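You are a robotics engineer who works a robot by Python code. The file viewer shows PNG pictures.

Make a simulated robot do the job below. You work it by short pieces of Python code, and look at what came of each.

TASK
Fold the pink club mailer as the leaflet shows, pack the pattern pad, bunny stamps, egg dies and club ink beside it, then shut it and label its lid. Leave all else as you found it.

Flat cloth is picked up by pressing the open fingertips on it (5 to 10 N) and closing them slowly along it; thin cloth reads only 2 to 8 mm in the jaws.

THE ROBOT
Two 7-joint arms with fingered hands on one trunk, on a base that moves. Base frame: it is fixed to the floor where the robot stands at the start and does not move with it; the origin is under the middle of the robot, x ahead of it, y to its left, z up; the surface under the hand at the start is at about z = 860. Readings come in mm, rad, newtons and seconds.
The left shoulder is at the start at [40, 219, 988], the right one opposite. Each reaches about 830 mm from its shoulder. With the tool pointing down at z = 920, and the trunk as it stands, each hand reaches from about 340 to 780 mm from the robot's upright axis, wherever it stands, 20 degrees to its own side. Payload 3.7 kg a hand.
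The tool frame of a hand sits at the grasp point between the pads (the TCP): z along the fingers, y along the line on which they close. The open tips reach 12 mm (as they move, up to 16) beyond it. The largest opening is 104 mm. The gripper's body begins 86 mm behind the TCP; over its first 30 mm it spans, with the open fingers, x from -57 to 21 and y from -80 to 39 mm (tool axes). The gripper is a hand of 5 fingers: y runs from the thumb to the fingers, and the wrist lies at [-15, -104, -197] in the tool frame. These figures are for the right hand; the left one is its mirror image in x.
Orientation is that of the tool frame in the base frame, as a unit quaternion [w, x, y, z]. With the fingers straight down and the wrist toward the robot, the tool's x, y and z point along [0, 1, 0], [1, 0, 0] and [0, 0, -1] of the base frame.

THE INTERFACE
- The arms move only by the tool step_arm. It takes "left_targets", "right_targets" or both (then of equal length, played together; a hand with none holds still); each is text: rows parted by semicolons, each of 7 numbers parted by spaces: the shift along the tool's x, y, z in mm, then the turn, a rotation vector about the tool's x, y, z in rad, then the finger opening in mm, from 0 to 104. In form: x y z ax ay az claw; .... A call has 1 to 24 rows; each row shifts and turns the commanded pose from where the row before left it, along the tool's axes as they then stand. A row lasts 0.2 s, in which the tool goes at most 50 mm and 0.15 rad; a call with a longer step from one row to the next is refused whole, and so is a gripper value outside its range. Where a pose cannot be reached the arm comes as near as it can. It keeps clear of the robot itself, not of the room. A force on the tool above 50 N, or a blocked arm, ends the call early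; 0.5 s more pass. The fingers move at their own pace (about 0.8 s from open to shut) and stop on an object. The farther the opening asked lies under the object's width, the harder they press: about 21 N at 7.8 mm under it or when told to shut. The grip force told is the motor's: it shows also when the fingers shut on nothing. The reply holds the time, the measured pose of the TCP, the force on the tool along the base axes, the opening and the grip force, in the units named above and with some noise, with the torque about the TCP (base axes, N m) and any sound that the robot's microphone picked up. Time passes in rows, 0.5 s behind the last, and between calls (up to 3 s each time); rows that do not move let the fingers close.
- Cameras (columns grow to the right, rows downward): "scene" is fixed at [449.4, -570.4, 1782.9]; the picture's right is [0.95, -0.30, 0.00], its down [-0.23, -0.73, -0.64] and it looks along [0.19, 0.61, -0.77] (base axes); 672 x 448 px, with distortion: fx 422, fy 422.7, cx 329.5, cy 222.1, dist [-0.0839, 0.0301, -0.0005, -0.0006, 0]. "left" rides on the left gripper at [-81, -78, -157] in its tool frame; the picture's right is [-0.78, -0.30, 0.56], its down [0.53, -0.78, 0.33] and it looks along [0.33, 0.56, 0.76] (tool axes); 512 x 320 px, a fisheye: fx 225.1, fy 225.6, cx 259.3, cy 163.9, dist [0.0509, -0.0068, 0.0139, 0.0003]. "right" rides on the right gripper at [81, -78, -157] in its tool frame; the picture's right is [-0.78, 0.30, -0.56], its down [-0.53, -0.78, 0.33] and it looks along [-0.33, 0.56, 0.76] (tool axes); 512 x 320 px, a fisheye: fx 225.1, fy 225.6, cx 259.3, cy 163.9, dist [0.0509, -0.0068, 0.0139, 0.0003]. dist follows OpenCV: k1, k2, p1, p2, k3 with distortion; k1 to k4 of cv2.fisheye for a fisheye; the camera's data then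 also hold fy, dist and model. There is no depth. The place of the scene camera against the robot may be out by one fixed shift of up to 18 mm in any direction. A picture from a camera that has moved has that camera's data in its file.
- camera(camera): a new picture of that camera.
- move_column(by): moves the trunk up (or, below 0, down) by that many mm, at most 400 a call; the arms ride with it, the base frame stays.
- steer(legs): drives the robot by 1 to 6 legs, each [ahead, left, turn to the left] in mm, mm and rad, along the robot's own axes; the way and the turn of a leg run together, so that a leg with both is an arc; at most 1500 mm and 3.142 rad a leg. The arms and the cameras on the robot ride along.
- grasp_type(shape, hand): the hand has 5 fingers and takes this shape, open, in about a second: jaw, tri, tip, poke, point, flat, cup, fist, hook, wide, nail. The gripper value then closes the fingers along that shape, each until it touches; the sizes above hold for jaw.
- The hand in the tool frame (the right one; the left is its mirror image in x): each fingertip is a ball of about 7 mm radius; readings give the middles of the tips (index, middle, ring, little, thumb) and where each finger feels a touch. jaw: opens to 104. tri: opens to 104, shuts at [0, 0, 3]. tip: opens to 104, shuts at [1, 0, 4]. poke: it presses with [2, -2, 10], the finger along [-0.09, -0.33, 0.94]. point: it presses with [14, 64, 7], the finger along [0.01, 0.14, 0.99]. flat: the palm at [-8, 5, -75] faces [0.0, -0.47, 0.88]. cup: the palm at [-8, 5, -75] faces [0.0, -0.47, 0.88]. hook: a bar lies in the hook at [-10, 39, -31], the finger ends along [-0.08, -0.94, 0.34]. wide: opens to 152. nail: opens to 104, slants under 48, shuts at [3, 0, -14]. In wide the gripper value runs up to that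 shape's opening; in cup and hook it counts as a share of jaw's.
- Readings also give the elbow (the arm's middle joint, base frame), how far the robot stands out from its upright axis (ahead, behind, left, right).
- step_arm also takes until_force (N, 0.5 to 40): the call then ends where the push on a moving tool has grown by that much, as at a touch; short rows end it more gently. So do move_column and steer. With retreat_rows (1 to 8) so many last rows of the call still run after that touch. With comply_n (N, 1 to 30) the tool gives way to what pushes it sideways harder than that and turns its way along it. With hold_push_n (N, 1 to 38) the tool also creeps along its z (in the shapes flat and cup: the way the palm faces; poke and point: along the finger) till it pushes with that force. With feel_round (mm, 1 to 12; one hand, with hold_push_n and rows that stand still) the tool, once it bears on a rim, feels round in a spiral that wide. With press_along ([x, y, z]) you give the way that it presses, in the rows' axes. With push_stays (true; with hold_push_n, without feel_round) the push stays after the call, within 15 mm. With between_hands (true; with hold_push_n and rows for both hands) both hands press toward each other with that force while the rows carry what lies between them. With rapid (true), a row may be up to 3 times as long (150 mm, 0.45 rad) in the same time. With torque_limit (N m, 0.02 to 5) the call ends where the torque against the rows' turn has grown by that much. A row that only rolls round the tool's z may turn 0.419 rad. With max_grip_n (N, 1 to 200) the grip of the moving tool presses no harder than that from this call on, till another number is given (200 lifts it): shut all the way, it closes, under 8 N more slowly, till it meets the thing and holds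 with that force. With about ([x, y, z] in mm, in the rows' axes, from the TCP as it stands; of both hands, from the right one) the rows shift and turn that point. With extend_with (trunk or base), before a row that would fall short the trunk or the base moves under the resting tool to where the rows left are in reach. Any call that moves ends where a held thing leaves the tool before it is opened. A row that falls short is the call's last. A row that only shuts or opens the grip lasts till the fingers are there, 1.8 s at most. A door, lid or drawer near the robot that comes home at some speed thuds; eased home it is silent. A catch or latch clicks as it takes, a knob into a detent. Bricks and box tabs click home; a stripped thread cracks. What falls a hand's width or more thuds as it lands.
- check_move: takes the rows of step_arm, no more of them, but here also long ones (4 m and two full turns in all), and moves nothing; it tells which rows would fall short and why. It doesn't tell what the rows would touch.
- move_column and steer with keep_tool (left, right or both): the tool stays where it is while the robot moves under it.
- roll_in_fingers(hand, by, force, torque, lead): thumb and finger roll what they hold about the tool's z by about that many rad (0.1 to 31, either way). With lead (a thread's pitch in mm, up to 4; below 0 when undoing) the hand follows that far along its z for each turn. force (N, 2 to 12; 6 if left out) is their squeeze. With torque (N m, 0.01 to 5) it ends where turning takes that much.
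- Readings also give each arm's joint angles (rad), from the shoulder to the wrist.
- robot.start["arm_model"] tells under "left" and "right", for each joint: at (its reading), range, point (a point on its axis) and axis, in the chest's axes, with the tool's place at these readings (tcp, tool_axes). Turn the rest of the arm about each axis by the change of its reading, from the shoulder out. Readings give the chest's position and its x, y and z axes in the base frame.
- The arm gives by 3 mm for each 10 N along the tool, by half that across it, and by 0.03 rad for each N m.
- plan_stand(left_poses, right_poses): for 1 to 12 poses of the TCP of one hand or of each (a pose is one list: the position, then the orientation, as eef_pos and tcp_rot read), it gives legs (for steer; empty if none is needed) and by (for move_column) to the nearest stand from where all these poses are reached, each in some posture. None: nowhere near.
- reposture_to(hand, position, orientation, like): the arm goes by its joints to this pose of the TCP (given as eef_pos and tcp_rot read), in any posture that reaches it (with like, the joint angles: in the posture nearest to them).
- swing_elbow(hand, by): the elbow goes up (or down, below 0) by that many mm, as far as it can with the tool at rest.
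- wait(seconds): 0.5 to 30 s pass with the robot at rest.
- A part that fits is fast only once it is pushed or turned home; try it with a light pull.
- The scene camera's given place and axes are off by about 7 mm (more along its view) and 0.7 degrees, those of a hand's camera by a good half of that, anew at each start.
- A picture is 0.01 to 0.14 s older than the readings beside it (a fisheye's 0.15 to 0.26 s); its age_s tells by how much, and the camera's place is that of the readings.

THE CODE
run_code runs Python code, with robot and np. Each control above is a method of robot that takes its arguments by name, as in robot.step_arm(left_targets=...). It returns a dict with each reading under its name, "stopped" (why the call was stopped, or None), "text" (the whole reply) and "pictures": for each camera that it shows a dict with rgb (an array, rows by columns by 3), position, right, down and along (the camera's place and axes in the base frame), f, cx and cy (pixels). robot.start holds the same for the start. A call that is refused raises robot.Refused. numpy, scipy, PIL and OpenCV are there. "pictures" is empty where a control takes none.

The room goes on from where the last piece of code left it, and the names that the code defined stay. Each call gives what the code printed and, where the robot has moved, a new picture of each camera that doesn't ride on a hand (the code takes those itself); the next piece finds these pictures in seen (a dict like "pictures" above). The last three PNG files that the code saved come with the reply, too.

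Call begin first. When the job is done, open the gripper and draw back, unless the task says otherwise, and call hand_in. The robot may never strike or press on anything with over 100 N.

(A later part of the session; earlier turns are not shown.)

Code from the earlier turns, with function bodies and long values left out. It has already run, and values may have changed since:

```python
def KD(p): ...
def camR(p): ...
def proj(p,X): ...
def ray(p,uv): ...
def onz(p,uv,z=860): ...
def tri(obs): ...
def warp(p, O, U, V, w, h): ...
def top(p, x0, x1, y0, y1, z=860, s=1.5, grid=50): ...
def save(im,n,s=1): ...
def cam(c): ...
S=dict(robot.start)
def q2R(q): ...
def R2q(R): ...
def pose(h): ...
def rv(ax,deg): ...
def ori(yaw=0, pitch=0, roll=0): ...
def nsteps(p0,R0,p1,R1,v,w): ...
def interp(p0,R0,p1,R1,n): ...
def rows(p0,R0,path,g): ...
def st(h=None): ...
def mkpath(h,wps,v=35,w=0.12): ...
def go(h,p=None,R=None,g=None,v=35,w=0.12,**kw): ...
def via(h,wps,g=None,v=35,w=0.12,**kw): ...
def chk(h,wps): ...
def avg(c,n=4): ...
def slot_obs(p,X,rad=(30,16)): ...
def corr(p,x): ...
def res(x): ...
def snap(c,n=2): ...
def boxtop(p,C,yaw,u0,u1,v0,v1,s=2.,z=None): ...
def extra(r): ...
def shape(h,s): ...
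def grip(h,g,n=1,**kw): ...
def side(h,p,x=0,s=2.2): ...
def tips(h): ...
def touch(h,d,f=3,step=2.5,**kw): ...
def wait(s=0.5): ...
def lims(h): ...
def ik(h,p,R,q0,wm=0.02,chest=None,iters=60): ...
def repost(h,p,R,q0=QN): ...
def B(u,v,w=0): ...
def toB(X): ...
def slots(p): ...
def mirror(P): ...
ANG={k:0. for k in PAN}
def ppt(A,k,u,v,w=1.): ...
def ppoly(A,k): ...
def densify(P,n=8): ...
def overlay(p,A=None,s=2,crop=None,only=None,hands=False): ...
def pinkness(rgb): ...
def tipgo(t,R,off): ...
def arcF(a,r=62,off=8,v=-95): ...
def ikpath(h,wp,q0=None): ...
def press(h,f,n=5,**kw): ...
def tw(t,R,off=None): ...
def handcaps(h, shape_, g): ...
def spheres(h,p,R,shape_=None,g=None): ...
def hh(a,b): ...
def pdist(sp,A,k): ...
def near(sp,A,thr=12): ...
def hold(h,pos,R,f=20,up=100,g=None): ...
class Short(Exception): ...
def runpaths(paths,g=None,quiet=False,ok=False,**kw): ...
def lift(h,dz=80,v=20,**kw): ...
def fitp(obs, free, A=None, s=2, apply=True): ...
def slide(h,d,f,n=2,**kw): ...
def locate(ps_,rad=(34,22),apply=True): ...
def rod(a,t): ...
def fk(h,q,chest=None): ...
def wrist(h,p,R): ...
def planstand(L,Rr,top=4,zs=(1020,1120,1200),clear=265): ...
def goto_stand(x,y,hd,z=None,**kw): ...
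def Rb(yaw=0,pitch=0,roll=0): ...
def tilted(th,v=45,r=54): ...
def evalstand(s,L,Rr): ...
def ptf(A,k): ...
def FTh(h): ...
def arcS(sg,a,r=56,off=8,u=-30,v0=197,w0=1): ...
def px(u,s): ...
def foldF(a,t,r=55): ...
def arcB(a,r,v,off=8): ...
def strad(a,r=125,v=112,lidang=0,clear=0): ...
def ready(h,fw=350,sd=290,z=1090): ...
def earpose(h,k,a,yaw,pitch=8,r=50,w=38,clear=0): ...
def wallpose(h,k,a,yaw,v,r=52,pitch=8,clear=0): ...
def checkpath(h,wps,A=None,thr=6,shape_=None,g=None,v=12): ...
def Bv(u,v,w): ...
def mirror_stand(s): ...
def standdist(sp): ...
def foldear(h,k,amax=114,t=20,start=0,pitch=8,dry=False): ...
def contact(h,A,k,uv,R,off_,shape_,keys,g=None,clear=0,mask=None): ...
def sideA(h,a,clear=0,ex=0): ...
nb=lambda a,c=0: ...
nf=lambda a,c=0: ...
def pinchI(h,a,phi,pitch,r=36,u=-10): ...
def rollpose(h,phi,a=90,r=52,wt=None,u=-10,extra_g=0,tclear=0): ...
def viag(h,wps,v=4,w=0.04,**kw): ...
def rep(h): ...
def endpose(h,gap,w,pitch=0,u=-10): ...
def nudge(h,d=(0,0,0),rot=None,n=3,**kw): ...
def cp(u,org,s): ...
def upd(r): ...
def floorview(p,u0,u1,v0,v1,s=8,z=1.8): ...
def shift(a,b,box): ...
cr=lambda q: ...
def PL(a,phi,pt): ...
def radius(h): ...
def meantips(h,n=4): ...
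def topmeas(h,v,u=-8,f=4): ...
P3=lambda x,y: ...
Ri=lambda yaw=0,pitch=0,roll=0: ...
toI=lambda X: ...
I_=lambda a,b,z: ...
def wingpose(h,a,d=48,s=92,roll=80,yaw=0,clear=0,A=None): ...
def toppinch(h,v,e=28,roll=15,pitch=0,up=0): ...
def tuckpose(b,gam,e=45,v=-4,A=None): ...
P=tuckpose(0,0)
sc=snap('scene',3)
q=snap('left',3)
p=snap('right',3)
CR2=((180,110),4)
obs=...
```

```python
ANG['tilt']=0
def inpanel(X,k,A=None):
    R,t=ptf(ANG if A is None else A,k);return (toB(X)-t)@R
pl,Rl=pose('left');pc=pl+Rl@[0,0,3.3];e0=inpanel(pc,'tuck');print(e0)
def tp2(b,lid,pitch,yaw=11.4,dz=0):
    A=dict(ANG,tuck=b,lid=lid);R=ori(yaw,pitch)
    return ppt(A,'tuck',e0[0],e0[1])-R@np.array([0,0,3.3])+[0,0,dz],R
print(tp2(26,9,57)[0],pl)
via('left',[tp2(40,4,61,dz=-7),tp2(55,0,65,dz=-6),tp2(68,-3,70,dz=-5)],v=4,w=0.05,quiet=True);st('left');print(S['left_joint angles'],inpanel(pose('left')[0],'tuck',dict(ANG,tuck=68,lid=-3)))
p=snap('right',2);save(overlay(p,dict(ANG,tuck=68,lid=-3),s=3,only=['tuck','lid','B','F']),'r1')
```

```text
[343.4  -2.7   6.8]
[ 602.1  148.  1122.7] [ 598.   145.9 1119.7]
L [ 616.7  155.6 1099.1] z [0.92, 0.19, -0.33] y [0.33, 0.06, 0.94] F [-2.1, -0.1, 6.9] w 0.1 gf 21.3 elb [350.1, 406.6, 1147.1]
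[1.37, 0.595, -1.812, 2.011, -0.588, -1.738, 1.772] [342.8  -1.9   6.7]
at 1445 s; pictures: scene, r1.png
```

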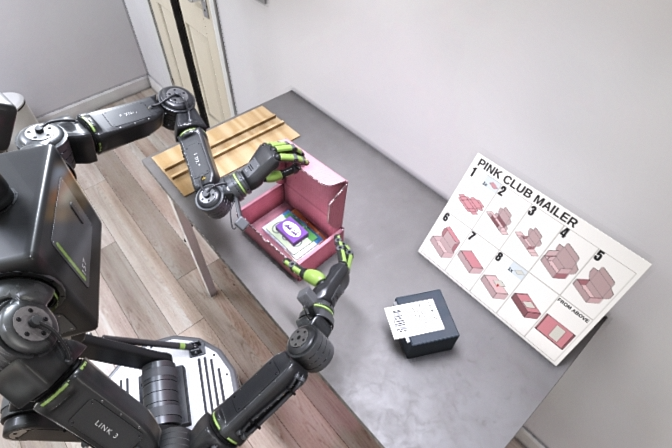

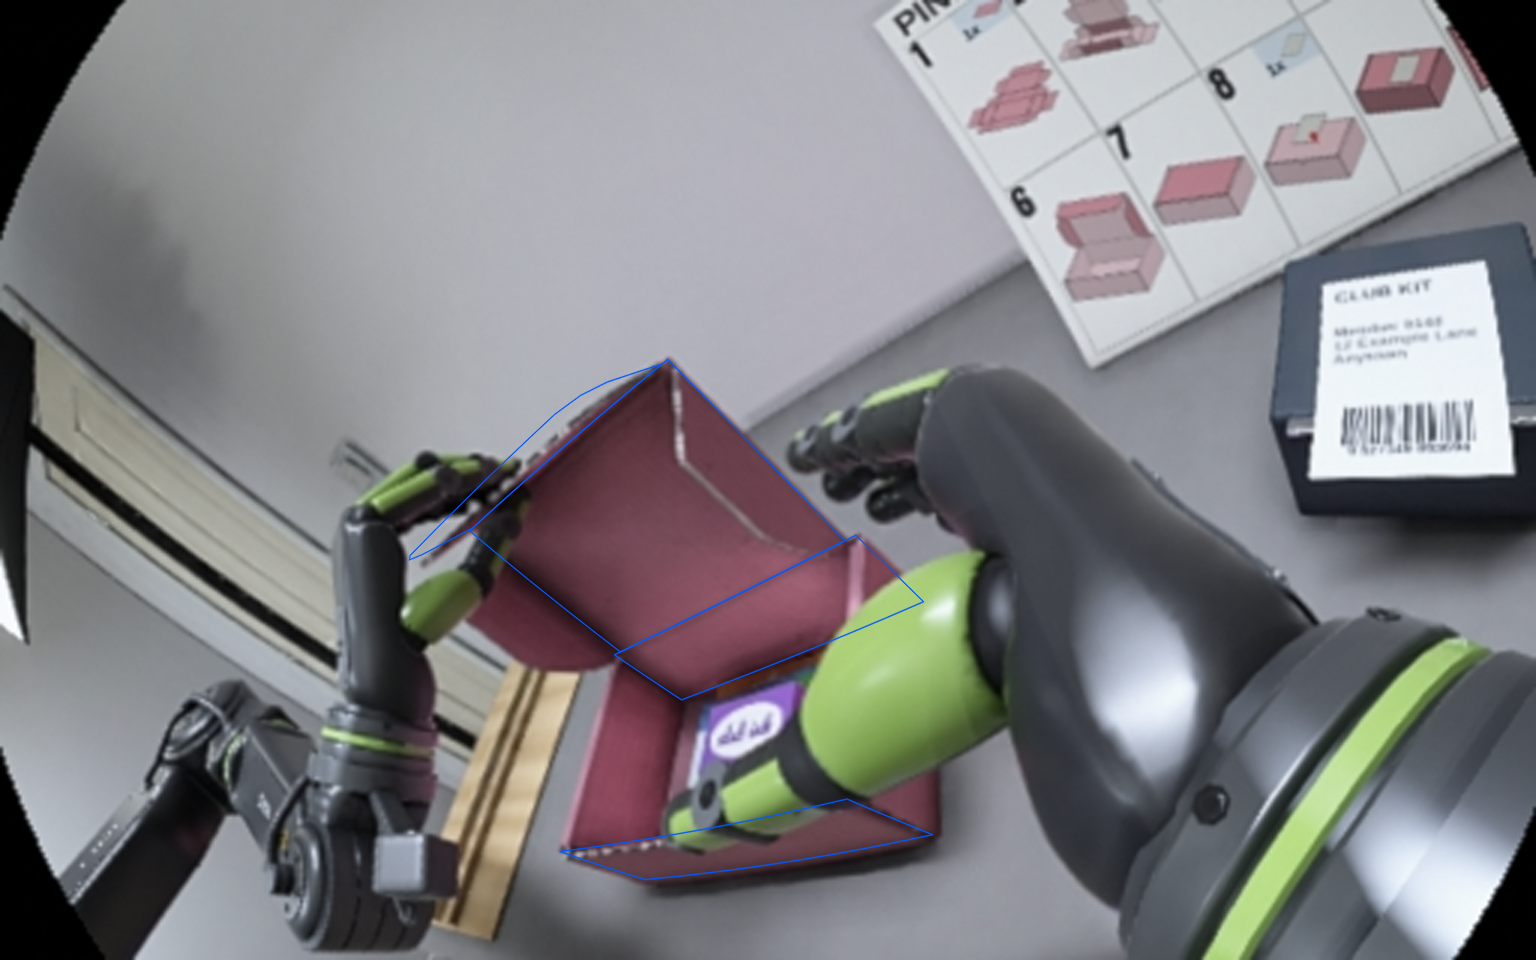

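```python
via('left',[tp2(78,-4,72,dz=-4),tp2(88,-5,74,dz=-4)],v=5,w=0.05,quiet=True);st('left');print(S['left_joint angles'])
p1=snap('right',1)
via('left',[tp2(75,-3,68),tp2(62,-2,60),tp2(52,-1,54)],v=5,w=0.06,quiet=True);st('left')
grip('left',14,2);grip('left',30,2)
pl,Rl=pose('left');go('left',pl-Rl[:,2]*55,Rl,v=10,quiet=True);wait(1)
p=snap('right',3);sc=snap('scene',3);q=snap('left',3)
save(np.hstack([overlay(p1,dict(ANG,tuck=95,lid=-5),s=3,crop=(90,90,330,320),only=['tuck','lid']),overlay(p,dict(ANG,tuck=58,lid=0),s=3,crop=(90,90,330,320),only=['tuck','lid'])]),'r1')
save(overlay(sc,dict(ANG,tuck=58,lid=0),s=4,crop=(180,110,450,330)),'s1');save(overlay(q,dict(ANG,tuck=58,lid=0),s=3),'l1')
```

```text
L [ 617.5  156.3 1089.6] z [0.94, 0.19, -0.27] y [0.27, 0.05, 0.96] F [0.0, -0.6, 7.4] w 0.1 gf 21.3 elb [349.7, 400.3, 1137.1]
[1.347, 0.576, -1.866, 1.96, -0.677, -1.759, 1.826]
L [ 618.7  157.7 1110.6] z [0.78, 0.16, -0.6] y [0.59, 0.12, 0.8] F [-0.7, 0.3, 0.5] w 0.1 gf 21.6 elb [351.1, 416.6, 1172.3]
at 1456 s; pictures: scene, r1.png, s1.png, l1.png
```

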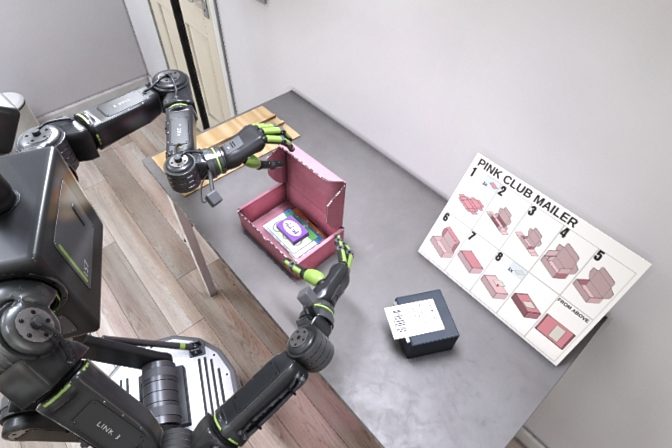

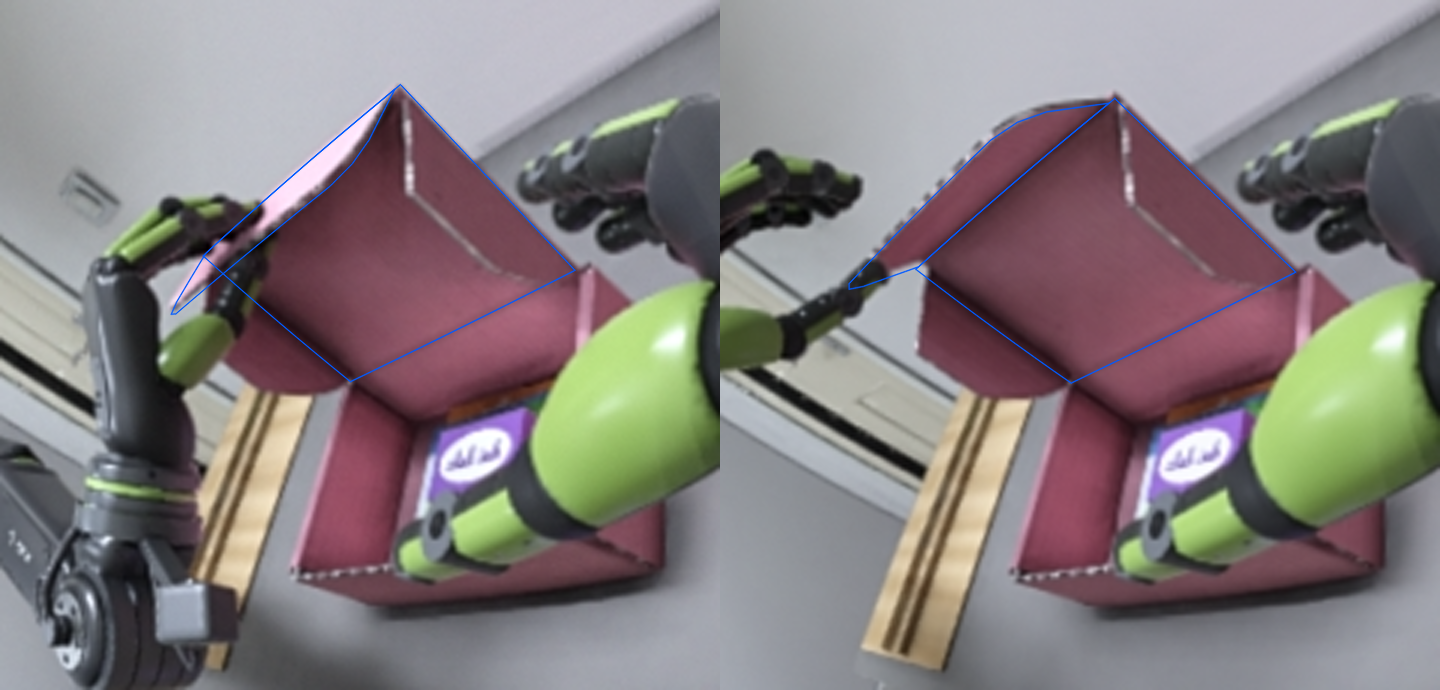

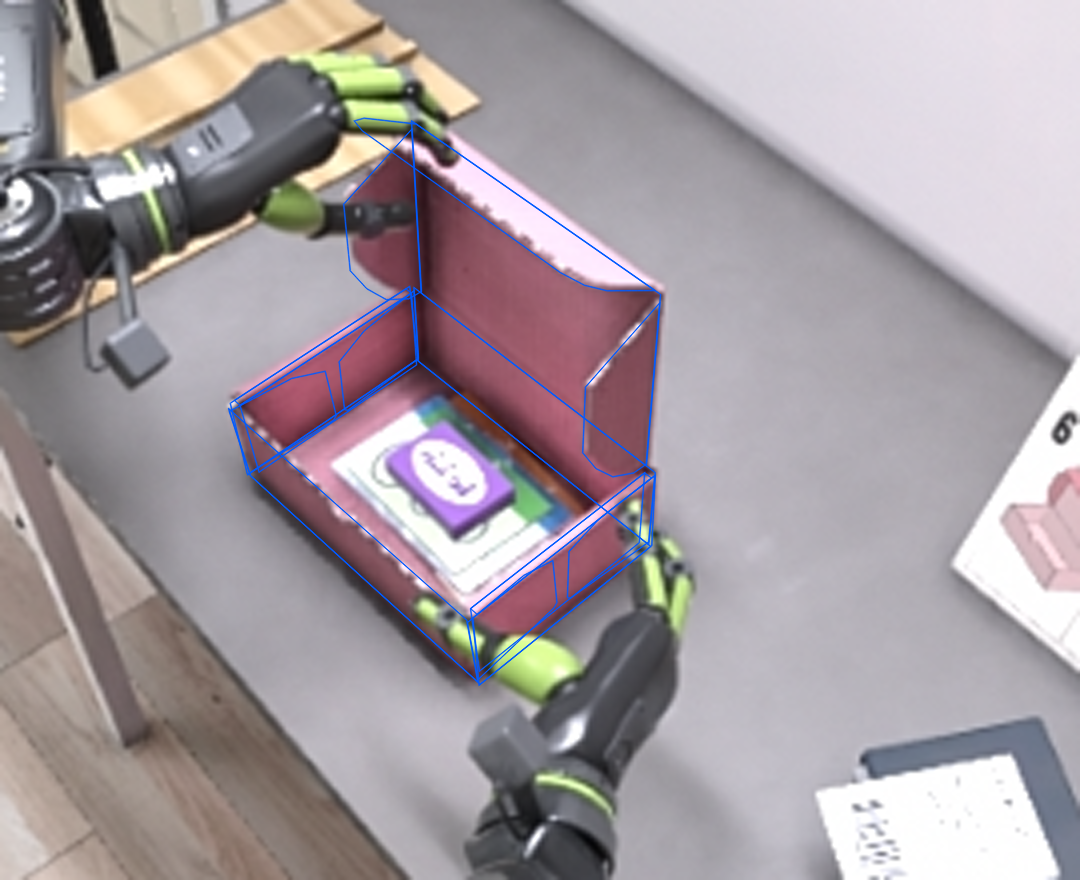

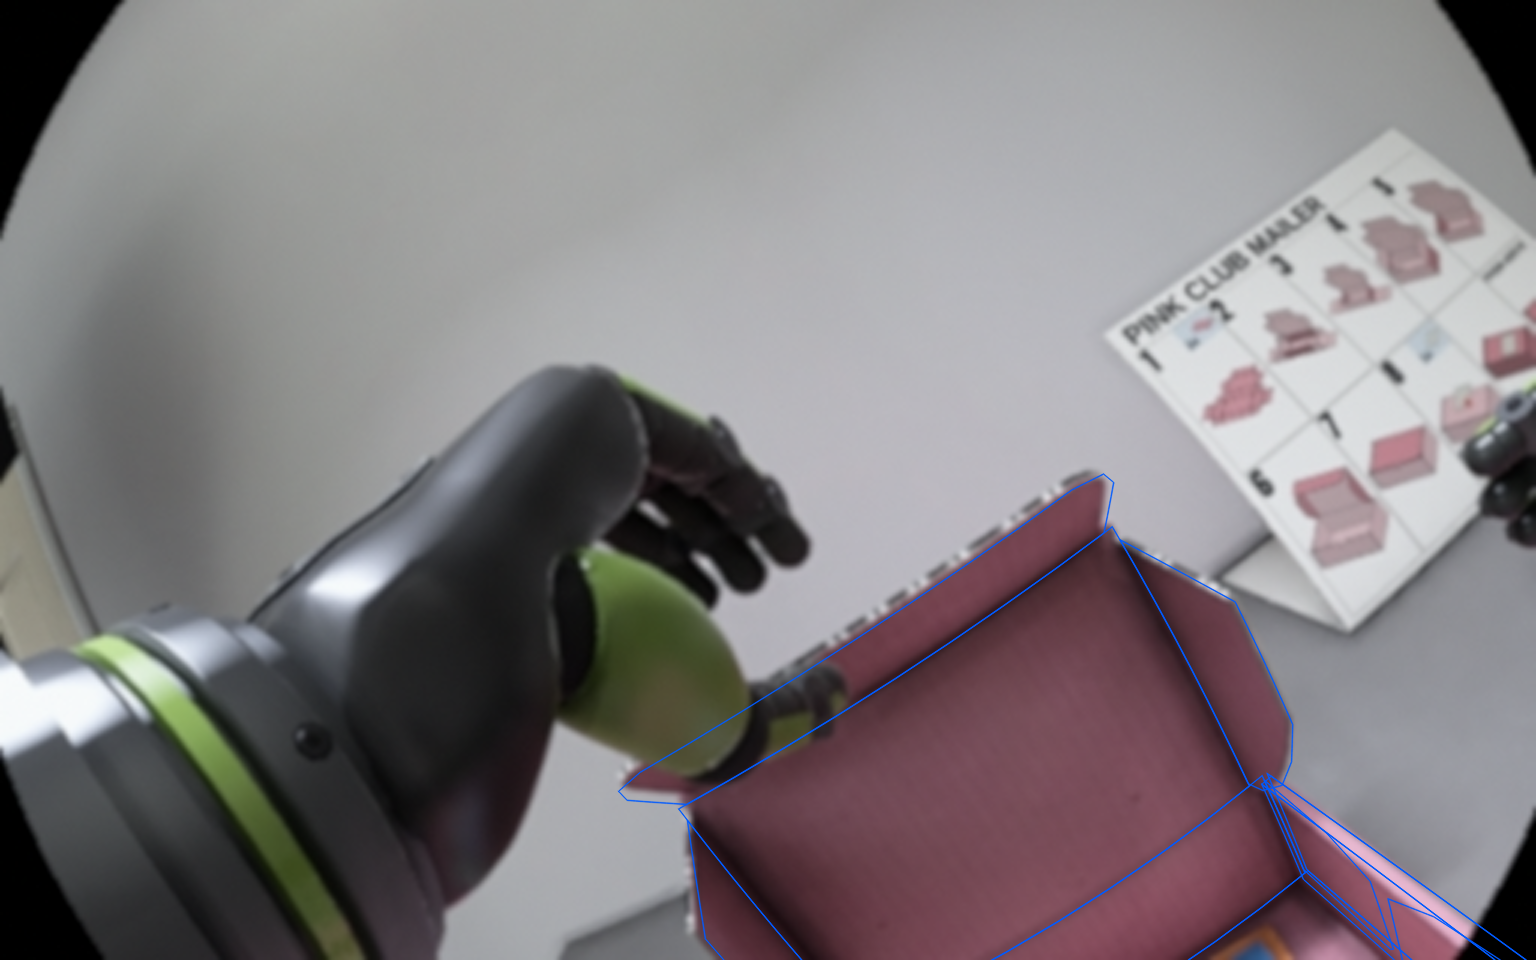

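```python
ANG['tuck']=58;ANG['lid']=-1
fitp([(q,'lid',(299.5,-109.5),(1107,527)),(q,'WR',(271,-173),(1232,597)),(q,'tuck',((367,85),(367,-85)),(930,577)),(q,'base',(76,-112.6),(1300,876)),(q,'B',(150.5,-117.5),(1268,775)),
(p,'lid',(299.5,-109.5),((1116-720)+270,95+270)),(p,'WR',(271,-173),((1130-720)+270,204+270)),(p,'F',(-150.5,117.5),((1015-720)+270,575+270)),(p,'OR',(-78,-119.5),((1383-720)+270,563+270)),(p,'B',(150.5,-117.5),((1308-720)+270,268+270)),
(sc,'F',(-150.5,117.5),(232,401))+CR2,(sc,'OR',(-78,-119.5),(482,677))+CR2,(sc,'B',(150.5,-117.5),(654,472))+CR2,(sc,'lid',(299.5,-109.5),(660,290))+CR2,(sc,'WR',(271,-173),(588,385))+CR2,(sc,'base',(76,112.6),(422,362))+CR2],['x','y','yaw','B','lid','tuck','WR'],s=3)
def Aat(al,b,**k):
    A=dict(ANG,**k);A['lid']=180-al-A['B'];A['tuck']=b;return A
def thumbpose(al,b,e,P,g=20,v=0,clear=0,**k):
    A=Aat(al,b,**k);R=Rb(0,P);Rk,tk=ptf(A,'tuck');n=Bv(*(Rk@[0,0,-1.]))
    return ppt(A,'tuck',299.5+e,v)+n*(7.5+clear)-R@np.array([0,-(g/2+7.6),2.8]),R
PB=[(93,58,20,0),(80,60,19,2),(65,63,17,5),(50,65,15,9),(35,65,14,13),(22,65,13,17),(12,65,12,20)]
for t in PB:
    P=thumbpose(*t);print(t,toB(P[0]).round(),near(spheres('left',*P,'jaw',20),Aat(t[0],t[1])))
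def backpose(u=85.5,v=-10,w=50,yaw=80,pitch=0):
    R=Rb(yaw,pitch);return B(u,v,w)-R@np.array([6,12.3,4]),R
P=backpose();print(near(spheres('right',*P,'jaw',10),Aat(40,60,B=90)),hh(spheres('right',*P,'jaw',10),spheres('left',*thumbpose(24,100,42,35),'jaw',20)))
s_=planstand([thumbpose(*PB[0]),thumbpose(*PB[3]),thumbpose(*PB[-1]),thumbpose(24,100,42,35),(B(-55,0,85),Rb(0,0))],[P,backpose(w=120,u=110)],top=6,zs=(1120,1180,1230))
```

```text
{'x': 571.8, 'y': 135.0, 'yaw': 26.8, 'B': 90.7, 'lid': -4.6, 'tuck': 57.2, 'WR': 85.4} res [1.2, -0.5, -0.0, -0.5, 0.0, -1.2, 0.2, -1.2, 0.4, 0.1, 0.1, -0.2, 0.1, -1.4, 0.2, 0.2, -0.1, -0.5, 0.0, 0.2, 0.6, -0.5, 1.1, -0.2, 0.5, 0.8, 0.7, -0.0, -0.3, 1.1, 0.0]
(93, 58, 20, 0) [ 89.  -0. 244.] tuck -1@[0, -18, 3] | low 233
(80, 60, 19, 2) [ 52.   0. 238.] tuck -1@[0, -18, 3] | low 227
(65, 63, 17, 5) [ 14.   0. 222.] lid 10@[0, -18, 3]; tuck -1@[0, -18, 3] | low 210
(50, 65, 15, 9) [-19.  -0. 198.] lid 9@[0, -18, 3]; tuck -1@[0, -18, 3] | low 184
(35, 65, 14, 13) [-45.  -0. 166.] lid 8@[11, 17, 4]; tuck -1@[0, -18, 3] | low 152
(22, 65, 13, 17) [-61.  -0. 135.] lid 4@[11, 17, 4]; tuck -1@[0, -18, 3] | low 119
(12, 65, 12, 20) [-67.   0. 109.] lid 2@[-6, 17, 4]; tuck -1@[0, -18, 3] | low 93
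B -5@[2, -24, -20]; lid -5@[2, -24, -20] | low 43 75.5
(np.float64(0.03), np.float64(0.42), np.float64(1.3), 200, -270, 50, 1230)
(np.float64(-0.04), np.float64(0.4), np.float64(1.45), 230, -310, 50, 1230)
(np.float64(-0.06), np.float64(0.4), np.float64(1.54), 200, -310, 50, 1180)
(np.float64(-0.09), np.float64(0.34), np.float64(1.43), 170, -230, 40, 1230)
(np.float64(-0.09), np.float64(0.34), np.float64(1.42), 200, -270, 50, 1180)
(np.float64(-0.1), np.float64(0.36), np.float64(1.54), 200, -230, 50, 1230)
at 1456 s; pictures: none, as the robot has not moved
```

```python
ANG['B']=89;ANG['lid']=-3
def backL(u=85.3,v=65,w=58,yaw=-40,roll=-60):
    R=Rb(yaw,0,roll);return B(u,v,w)-R@np.array([-6,59,3]),R
PBk=backL();spL=spheres('left',*PBk,'jaw',104)
print(near(spL,ANG),'|',near(spL,Aat(20,95)))
for t in PB+[(35,60,42,15),(25,100,42,30)]:
    P=thumbpose(*t,v=35);sp=spheres('right',*P,'jaw',20);print(t,near(sp,Aat(t[0],t[1])),hh(sp,spL))
s_=planstand([PBk,backL(u=110,v=130,w=110)],[thumbpose(*PB[0],v=35),thumbpose(*PB[3],v=35),thumbpose(*PB[-1],v=35),thumbpose(24,100,42,30,v=35),(B(-55,20,85),Rb(0,0))],top=6,zs=(1120,1180,1230))
```

```text
B -1@[-6, 59, 3]; lid 10@[-6, 61, -2] | low 18 | B -1@[-6, 59, 3]; lid 10@[-6, 61, -2] | low 18
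(93, 58, 20, 0) tuck -1@[0, -18, 3] | low 233 148.0
(80, 60, 19, 2) tuck -1@[0, -18, 3] | low 227 147.9
(65, 63, 17, 5) lid 10@[0, -18, 3]; tuck -1@[0, -18, 3] | low 210 149.0
(50, 65, 15, 9) lid 9@[0, -18, 3]; tuck -1@[0, -18, 3] | low 184 150.1
(35, 65, 14, 13) lid 8@[6, 17, 4]; tuck -1@[0, -18, 3] | low 152 139.2
(22, 65, 13, 17) lid 4@[6, 17, 4]; tuck -1@[0, -18, 3] | low 119 122.9
(12, 65, 12, 20) lid 2@[6, 17, 4]; tuck -1@[0, -18, 3] | low 93 111.8
(35, 60, 42, 15) lid -3@[6, 21, 0]; tuck -7@[6, 17, 4] | low 141 139.4
(25, 100, 42, 30) lid -6@[-43, 23, -17]; tuck -3@[-43, 17, -14] | low 91 112.6
(np.float64(0.21), np.float64(0.53), np.float64(1.08), -40, 250, 0, 1230)
(np.float64(0.17), np.float64(0.46), np.float64(0.98), -10, 170, 0, 1230)
(np.float64(0.15), np.float64(0.44), np.float64(0.95), -10, 210, 0, 1230)
(np.float64(0.13), np.float64(0.42), np.float64(0.96), 20, 130, 0, 1230)
(np.float64(0.12), np.float64(0.44), np.float64(1.08), -10, 90, 10, 1230)
(np.float64(0.12), np.float64(0.42), np.float64(1.0), -10, 250, 0, 1230)
at 1456 s; pictures: none, as the robot has not moved
```

```python
Lq=[backL(u=110,v=130,w=110),PBk];Rq=[thumbpose(*PB[0],v=35),thumbpose(*PB[3],v=35),thumbpose(*PB[-1],v=35),thumbpose(24,100,42,30,v=35),(B(-55,20,85),Rb(0,0))]
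for s_ in [(-10,130,8,1220),(0,100,10,1220),(-10,170,2,1220)]: evalstand(s_,Lq,Rq)
wl=[(B(-50,60,320),ori(11,30)),(B(-80,230,320),ori(0,5,-15))];checkpath('left',wl)
via('left',wl,quiet=True);grip('left',104,1)
wr=[(B(-100,-220,260),ori(11,0,50)),(B(-130,-170,340),ori(15,0,10))];checkpath('right',wr)
via('right',wr,g=20,quiet=True)
goto_stand(-10,130,8,1220);st();print(S['left_joint angles'],S['right_joint angles'])
```

```text
(-10, 130, 8, 1220) clear 358 l0.85(q4 1.0) l0.72(q4 1.0) r0.58(q4 1.0) r0.69(q4 1.8) r0.42(q4 2.1) r0.39(q4 2.1) r0.68(q4 1.8)
(0, 100, 10, 1220) clear 360 l0.79(q4 1.0) l0.73(q4 1.0) r0.57(q4 1.1) r0.67(q4 1.8) r0.41(q4 2.1) r0.38(q4 2.1) r0.66(q4 1.8)
(-10, 170, 2, 1220) clear 342 l0.94(q4 1.3) l0.81(q4 1.2) r0.52(q4 1.0) r0.72(q4 1.8) r0.45(q4 2.1) r0.42(q4 2.1) r0.73(q4 1.8)
  path: hands 176.6 {}
  path: hands 296.9 {}
stand [-7.1, 126.9, 0.14] [-5.1, 127.1, 1214.1]
L [ 305.9  449.6 1196.5] z [0.12, -0.24, -0.96] y [0.99, 0.14, 0.09] F [1.2, -0.6, 0.7] w 95.6 gf 0.1 elb [-15.3, 664.9, 1228.7]
R [ 492.4   93.7 1218.4] z [-0.07, 0.16, -0.98] y [0.92, 0.39, 0.0] F [0.0, -0.5, -0.2] w 20.0 gf 0.1 elb [351.7, -214.2, 1225.9]
[1.627, 1.529, -0.923, 2.334, 1.663, -1.408, 0.944] [1.567, 0.604, -0.88, 1.791, 1.297, -1.705, 0.862]
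at 1473 s; pictures: scene
```

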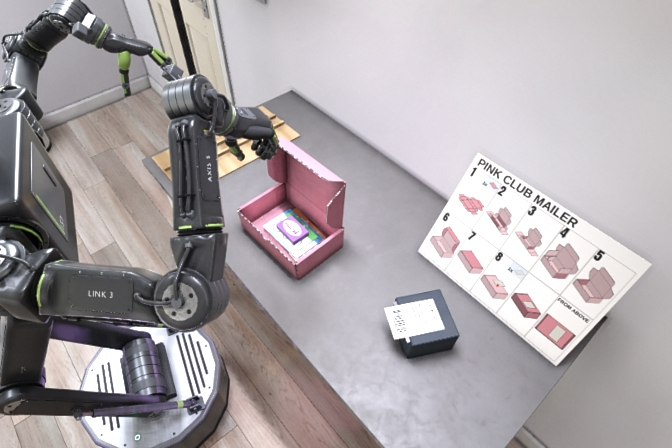

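```python
wl=[(B(20,290,220),Rb(-35,0,-45)),backL(u=115,v=150,w=120)];checkpath('left',wl);via('left',wl,quiet=True);st('left')
P0=thumbpose(94,57,20,0,v=20,clear=8);wr=[(P0[0]+[0,0,50],P0[1]),P0];checkpath('right',wr)
via('right',wr[:1],quiet=True);via('right',wr[1:],v=12,quiet=True);rep('right')
q=snap('left',3);save(overlay(q,s=3),'l1')
p=snap('right',3);save(overlay(p,s=3),'r1')
```

```text
path: hands 296.0 {}
L [549.8 338.  978.4] z [-0.2, -0.85, -0.5] y [0.97, -0.23, 0.0] F [-1.0, -0.3, 0.0] w 95.6 gf 0.1 elb [195.9, 572.0, 1095.5]
  path: hands 161.2 {'tuck': 7}
R [ 652.3  200.  1111.6] z [0.0, -0.0, -1.0] y [0.89, 0.45, 0.0] F [0.2, -0.2, -0.7] w 20.0 gf 0.1 elb [381.0, -72.5, 1215.1]
[[118.4, 28.4, 246.0], [118.3, 10.8, 246.2], [118.4, -6.2, 249.7], [83.0, 21.1, 246.5]] None
at 1482 s; pictures: scene, l1.png, r1.png
```

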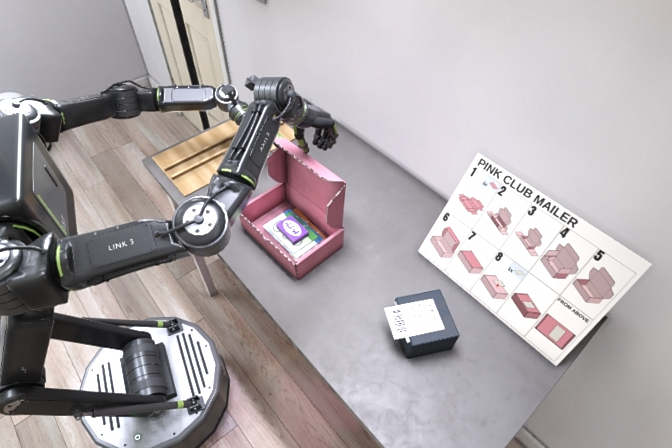

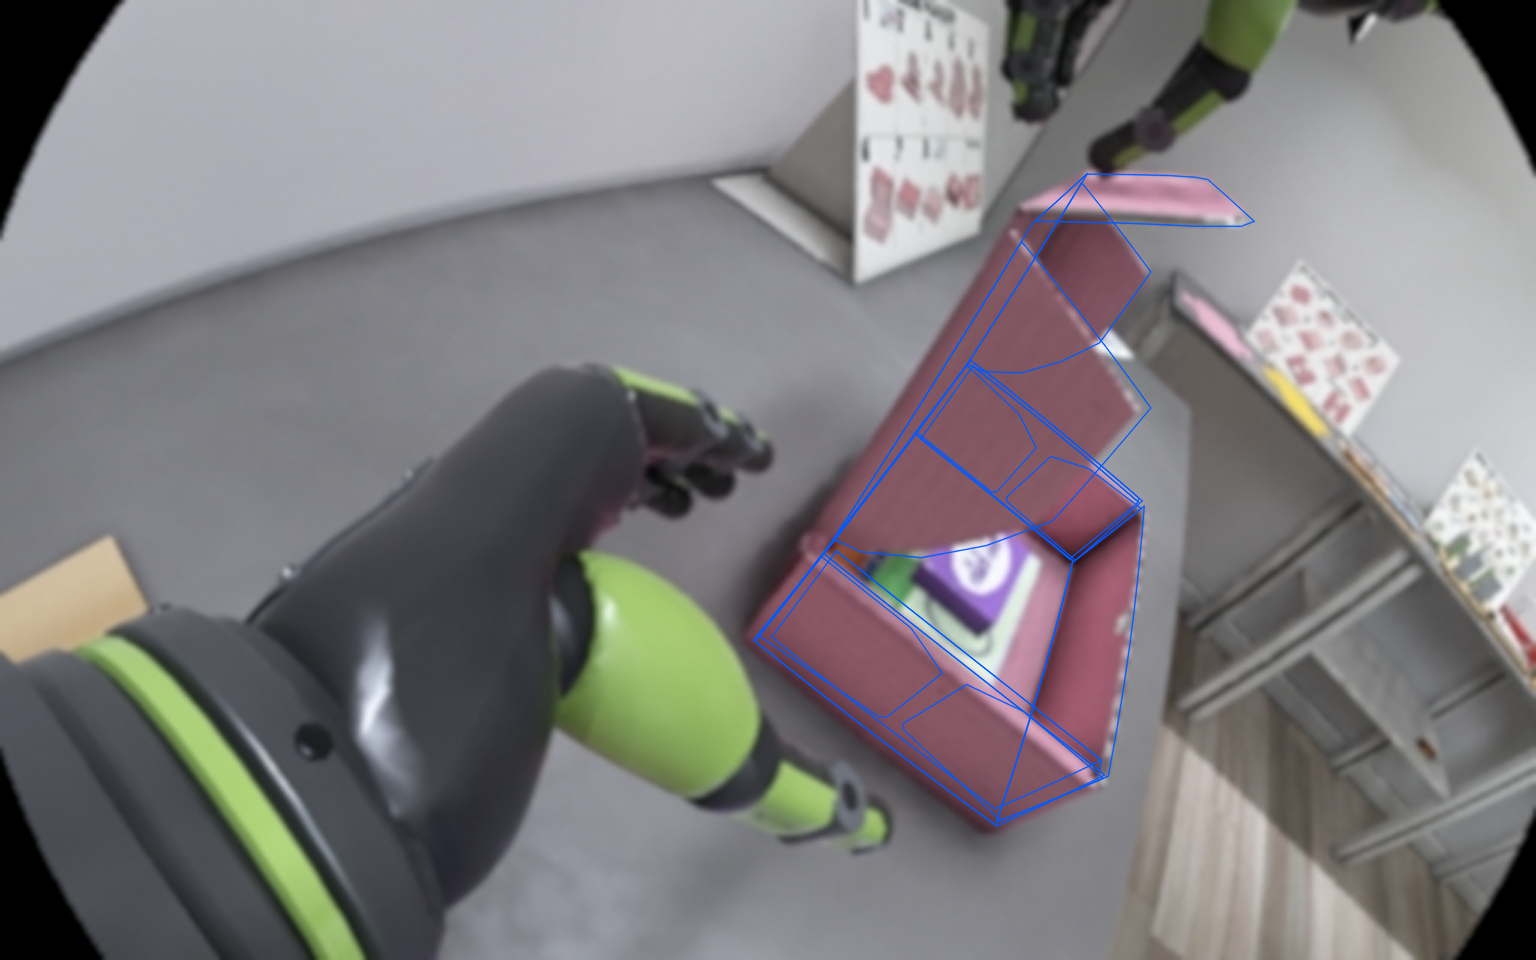

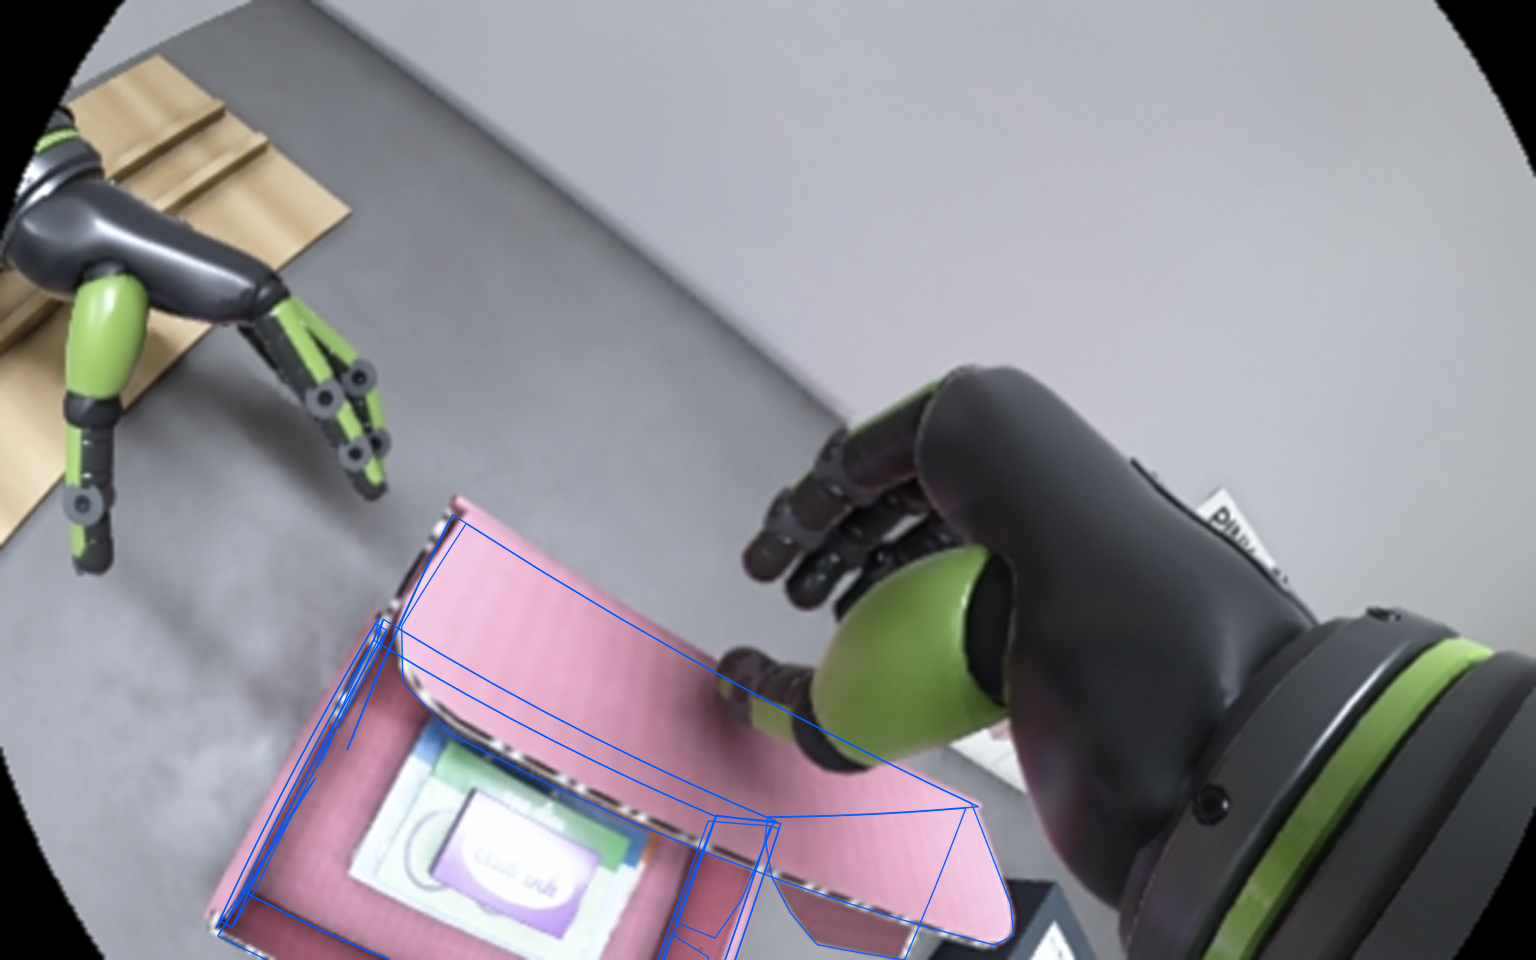

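```python
fitp([(q,'lid',(299.5,109.5),(1018,212)),(q,'WL',(271,173),(1140,408)),(q,'B',(150.5,117.5),(814,540)),(q,'F',(-150.5,117.5),(1102,786)),(q,'OL',(-78,119.5),(996,829)),(q,'OL',(78,119.5),(752,636)),(q,'F',(-150.5,-117.5),(1143,508)),(q,'base',(-76,-112.6),(1072,560)),
(p,'lid',(299.5,109.5),(457,500)),(p,'F',(-150.5,117.5),(212,918)),(p,'WR',(271,-173),(908,955)),(p,'tuck',((367,85),(367,-85)),(600,808)),(p,'base',(-76,112.6),(250,893))],['x','y','yaw','F','B','lid','tuck','WL'],s=3)
al0=180-ANG['B']-ANG['lid'];print(al0)
via('right',[thumbpose(al0,57,22,0,v=20,clear=6),thumbpose(al0,57,22,0,v=20)]+[thumbpose(*t,v=20) for t in [(88,59,21,1),(80,60,20,2),(72,62,19,4),(65,63,18,5),(57,64,17,7),(50,65,16,9)]],v=7,quiet=True);rep('right')
q=snap('left',2);save(overlay(q,Aat(50,65),s=3,only=['lid','tuck','WL','OL','F']),'l1')
sc=snap('scene',2);save(overlay(sc,Aat(50,65),s=4,crop=(180,110,450,330),only=['lid','tuck','WR','OR']),'s1')
```

```text
{'x': 570.5, 'y': 136.5, 'yaw': 25.9, 'F': 88.6, 'B': 86.1, 'lid': -0.1, 'tuck': 63.0, 'WL': 90.3} res [-0.1, 0.6, -0.4, -0.0, -0.4, 1.6, -0.2, -3.1, -1.1, -0.0, -0.6, 0.9, 0.2, -0.1, -0.1, 2.9, 0.8, -0.3, 0.7, 2.3, -1.8, -0.1, 0.0, 0.0, -0.9]
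94.05027958957137
R [ 545.6  147.8 1061.1] z [0.13, 0.08, -0.99] y [0.89, 0.43, 0.15] F [-2.0, -1.2, 4.4] w 19.7 gf 0.1 elb [353.4, -189.1, 1149.6]
[[0.2, 27.6, 198.2], [0.0, 10.0, 198.1], [-0.4, -7.1, 201.4], [-35.8, 21.2, 193.7]] [None, None, None, None, [3.6, -22.0, 12.2]]
at 1490 s; pictures: scene, l1.png, s1.png
```

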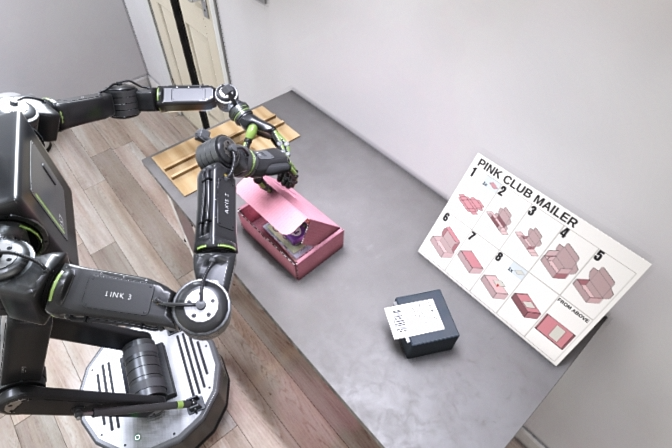

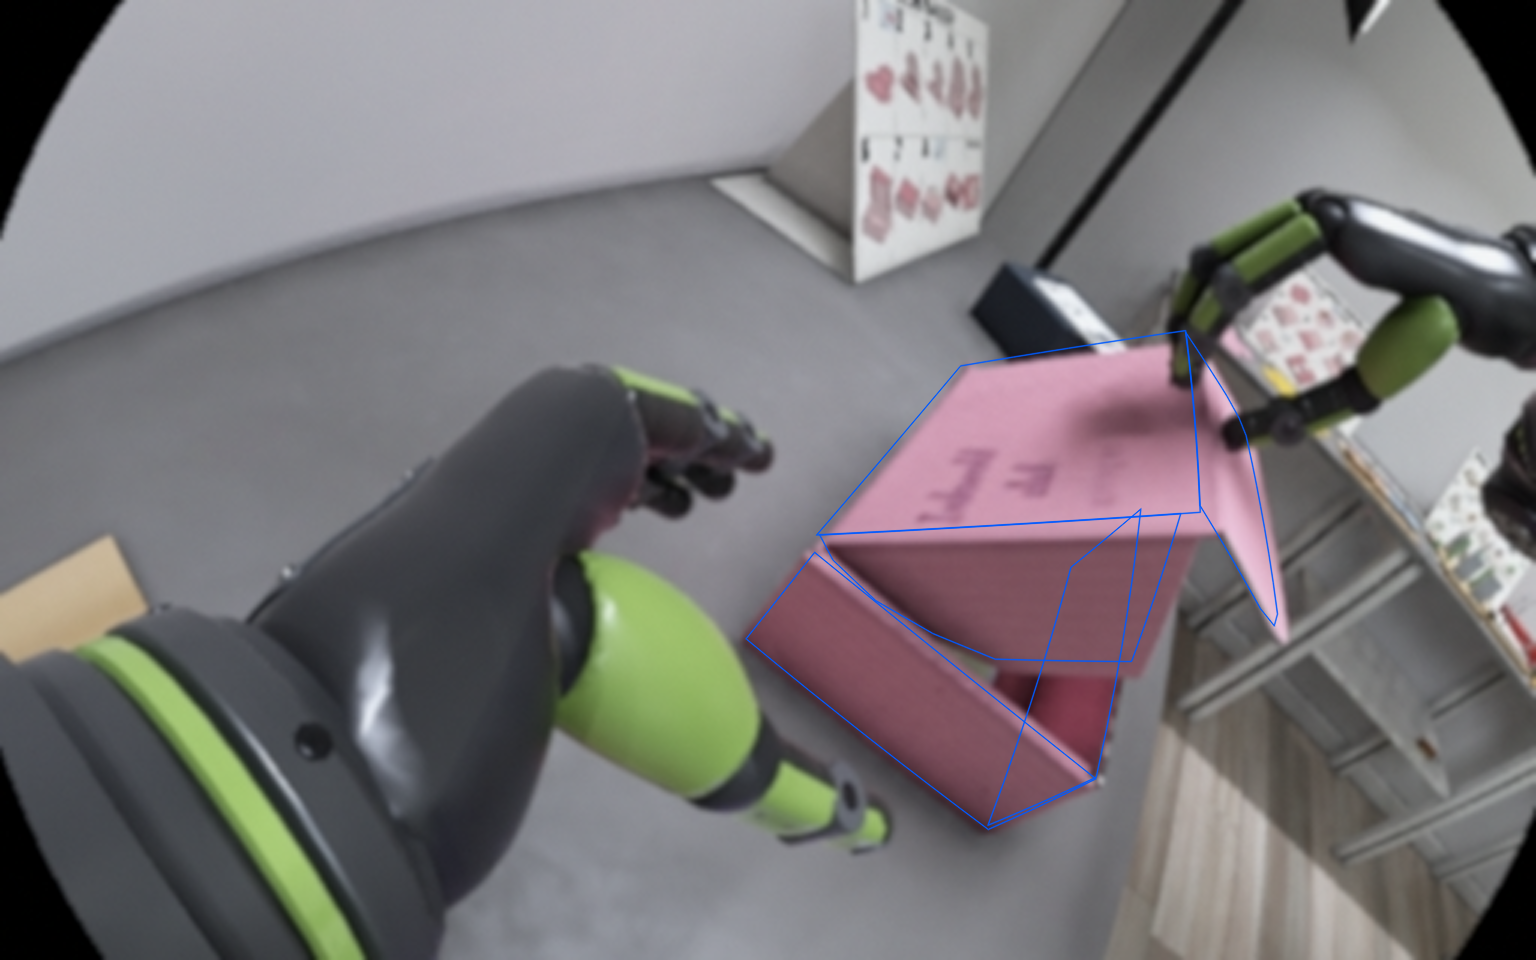

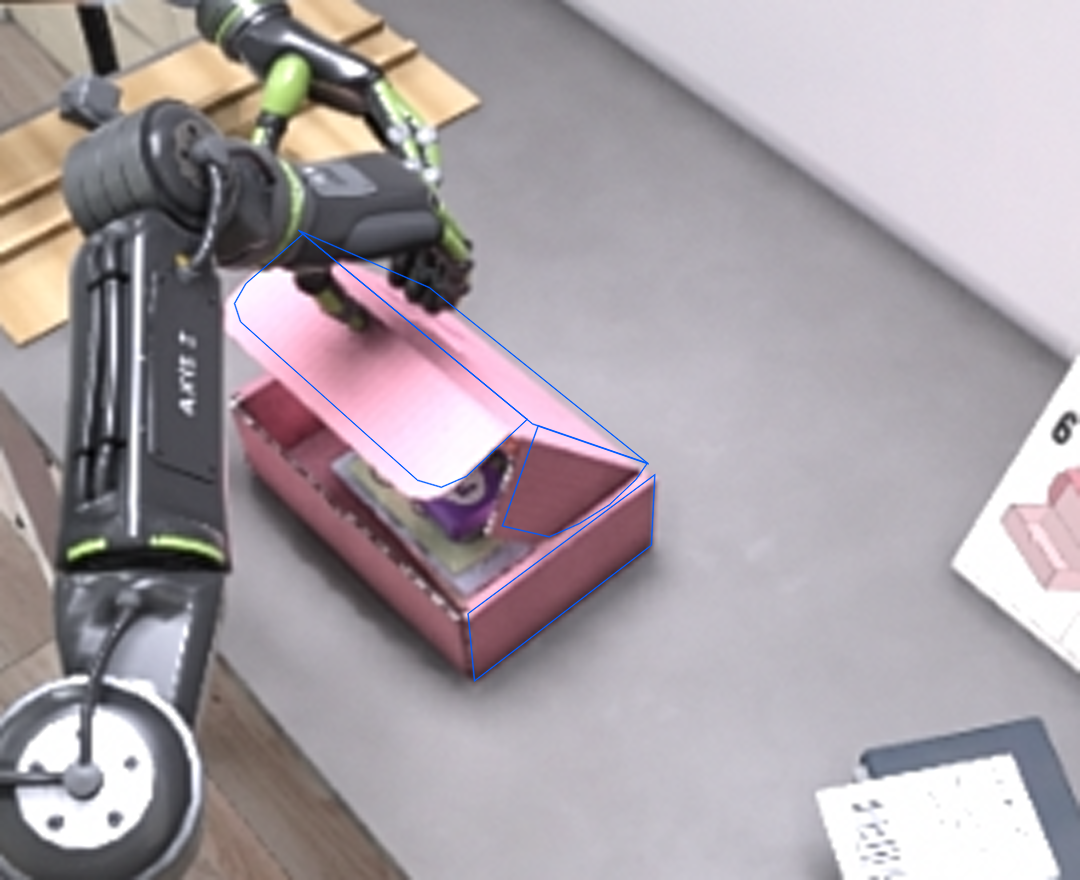

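```python
ANG.update(Aat(48,62))
fitp([(q,'lid',(299.5,109.5),(1220,534)),(q,'WL',(271,173),(1140,674)),(q,'lid',(150.5,109.5),(828,541)),(q,'F',(-150.5,117.5),(1102,785)),(q,'OL',(-78,119.5),(994,829)),(q,'OL',(78,119.5),(752,636)),(q,'tuck',(367,85),(1288,634)),
(sc,'lid',(299.5,-109.5),(514,435))+CR2,(sc,'WR',(271,-173),(487,534))+CR2,(sc,'OR',(-78,-119.5),(474,679))+CR2,(sc,'OR',(78,-119.5),(652,545))+CR2],['x','y','yaw','F','B','lid','tuck'],s=3)
al=180-ANG['B']-ANG['lid'];e1=inpanel(tips('right')[4],'tuck');print(al,e1)
e_=e1[0]-299.5
via('right',[thumbpose(*t,v=20) for t in [(40,64,e_,12),(32,65,e_,16),(24,65,e_,20),(18,66,e_,23)]],v=6,quiet=True);rep('right')
q=snap('left',2);save(overlay(q,Aat(18,66),s=3,only=['lid','tuck','WL','OL','F']),'l1')
sc=snap('scene',2);save(overlay(sc,Aat(18,66),s=4,crop=(180,110,450,330),only=['lid','tuck','WR','OR']),'s1')
```

```text
{'x': 569.1, 'y': 135.1, 'yaw': 25.6, 'F': 85.3, 'B': 90.8, 'lid': 40.5, 'tuck': 64.0} res [-1.5, -0.0, 0.2, 0.9, 1.0, 1.0, 0.6, -0.6, -1.5, 0.3, -1.1, 0.9, -0.3, -0.7, 1.0, 0.4, 0.7, 1.0, -0.7, 1.0, -0.7, 0.7]
48.64292875415783 [308.7  21.6  -9.1]
R [505.1 126.1 987.1] z [0.35, 0.17, -0.92] y [0.83, 0.4, 0.39] F [-1.0, 0.1, 1.5] w 19.0 gf 0.1 elb [300.0, -249.6, 1085.3]
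[[-44.1, 26.0, 128.5], [-44.3, 8.4, 128.6], [-45.6, -8.6, 132.0], [-77.3, 19.2, 116.3]] [None, None, None, None, [1.7, -19.1, 11.3]]
at 1496 s; pictures: scene, l1.png, s1.png
```

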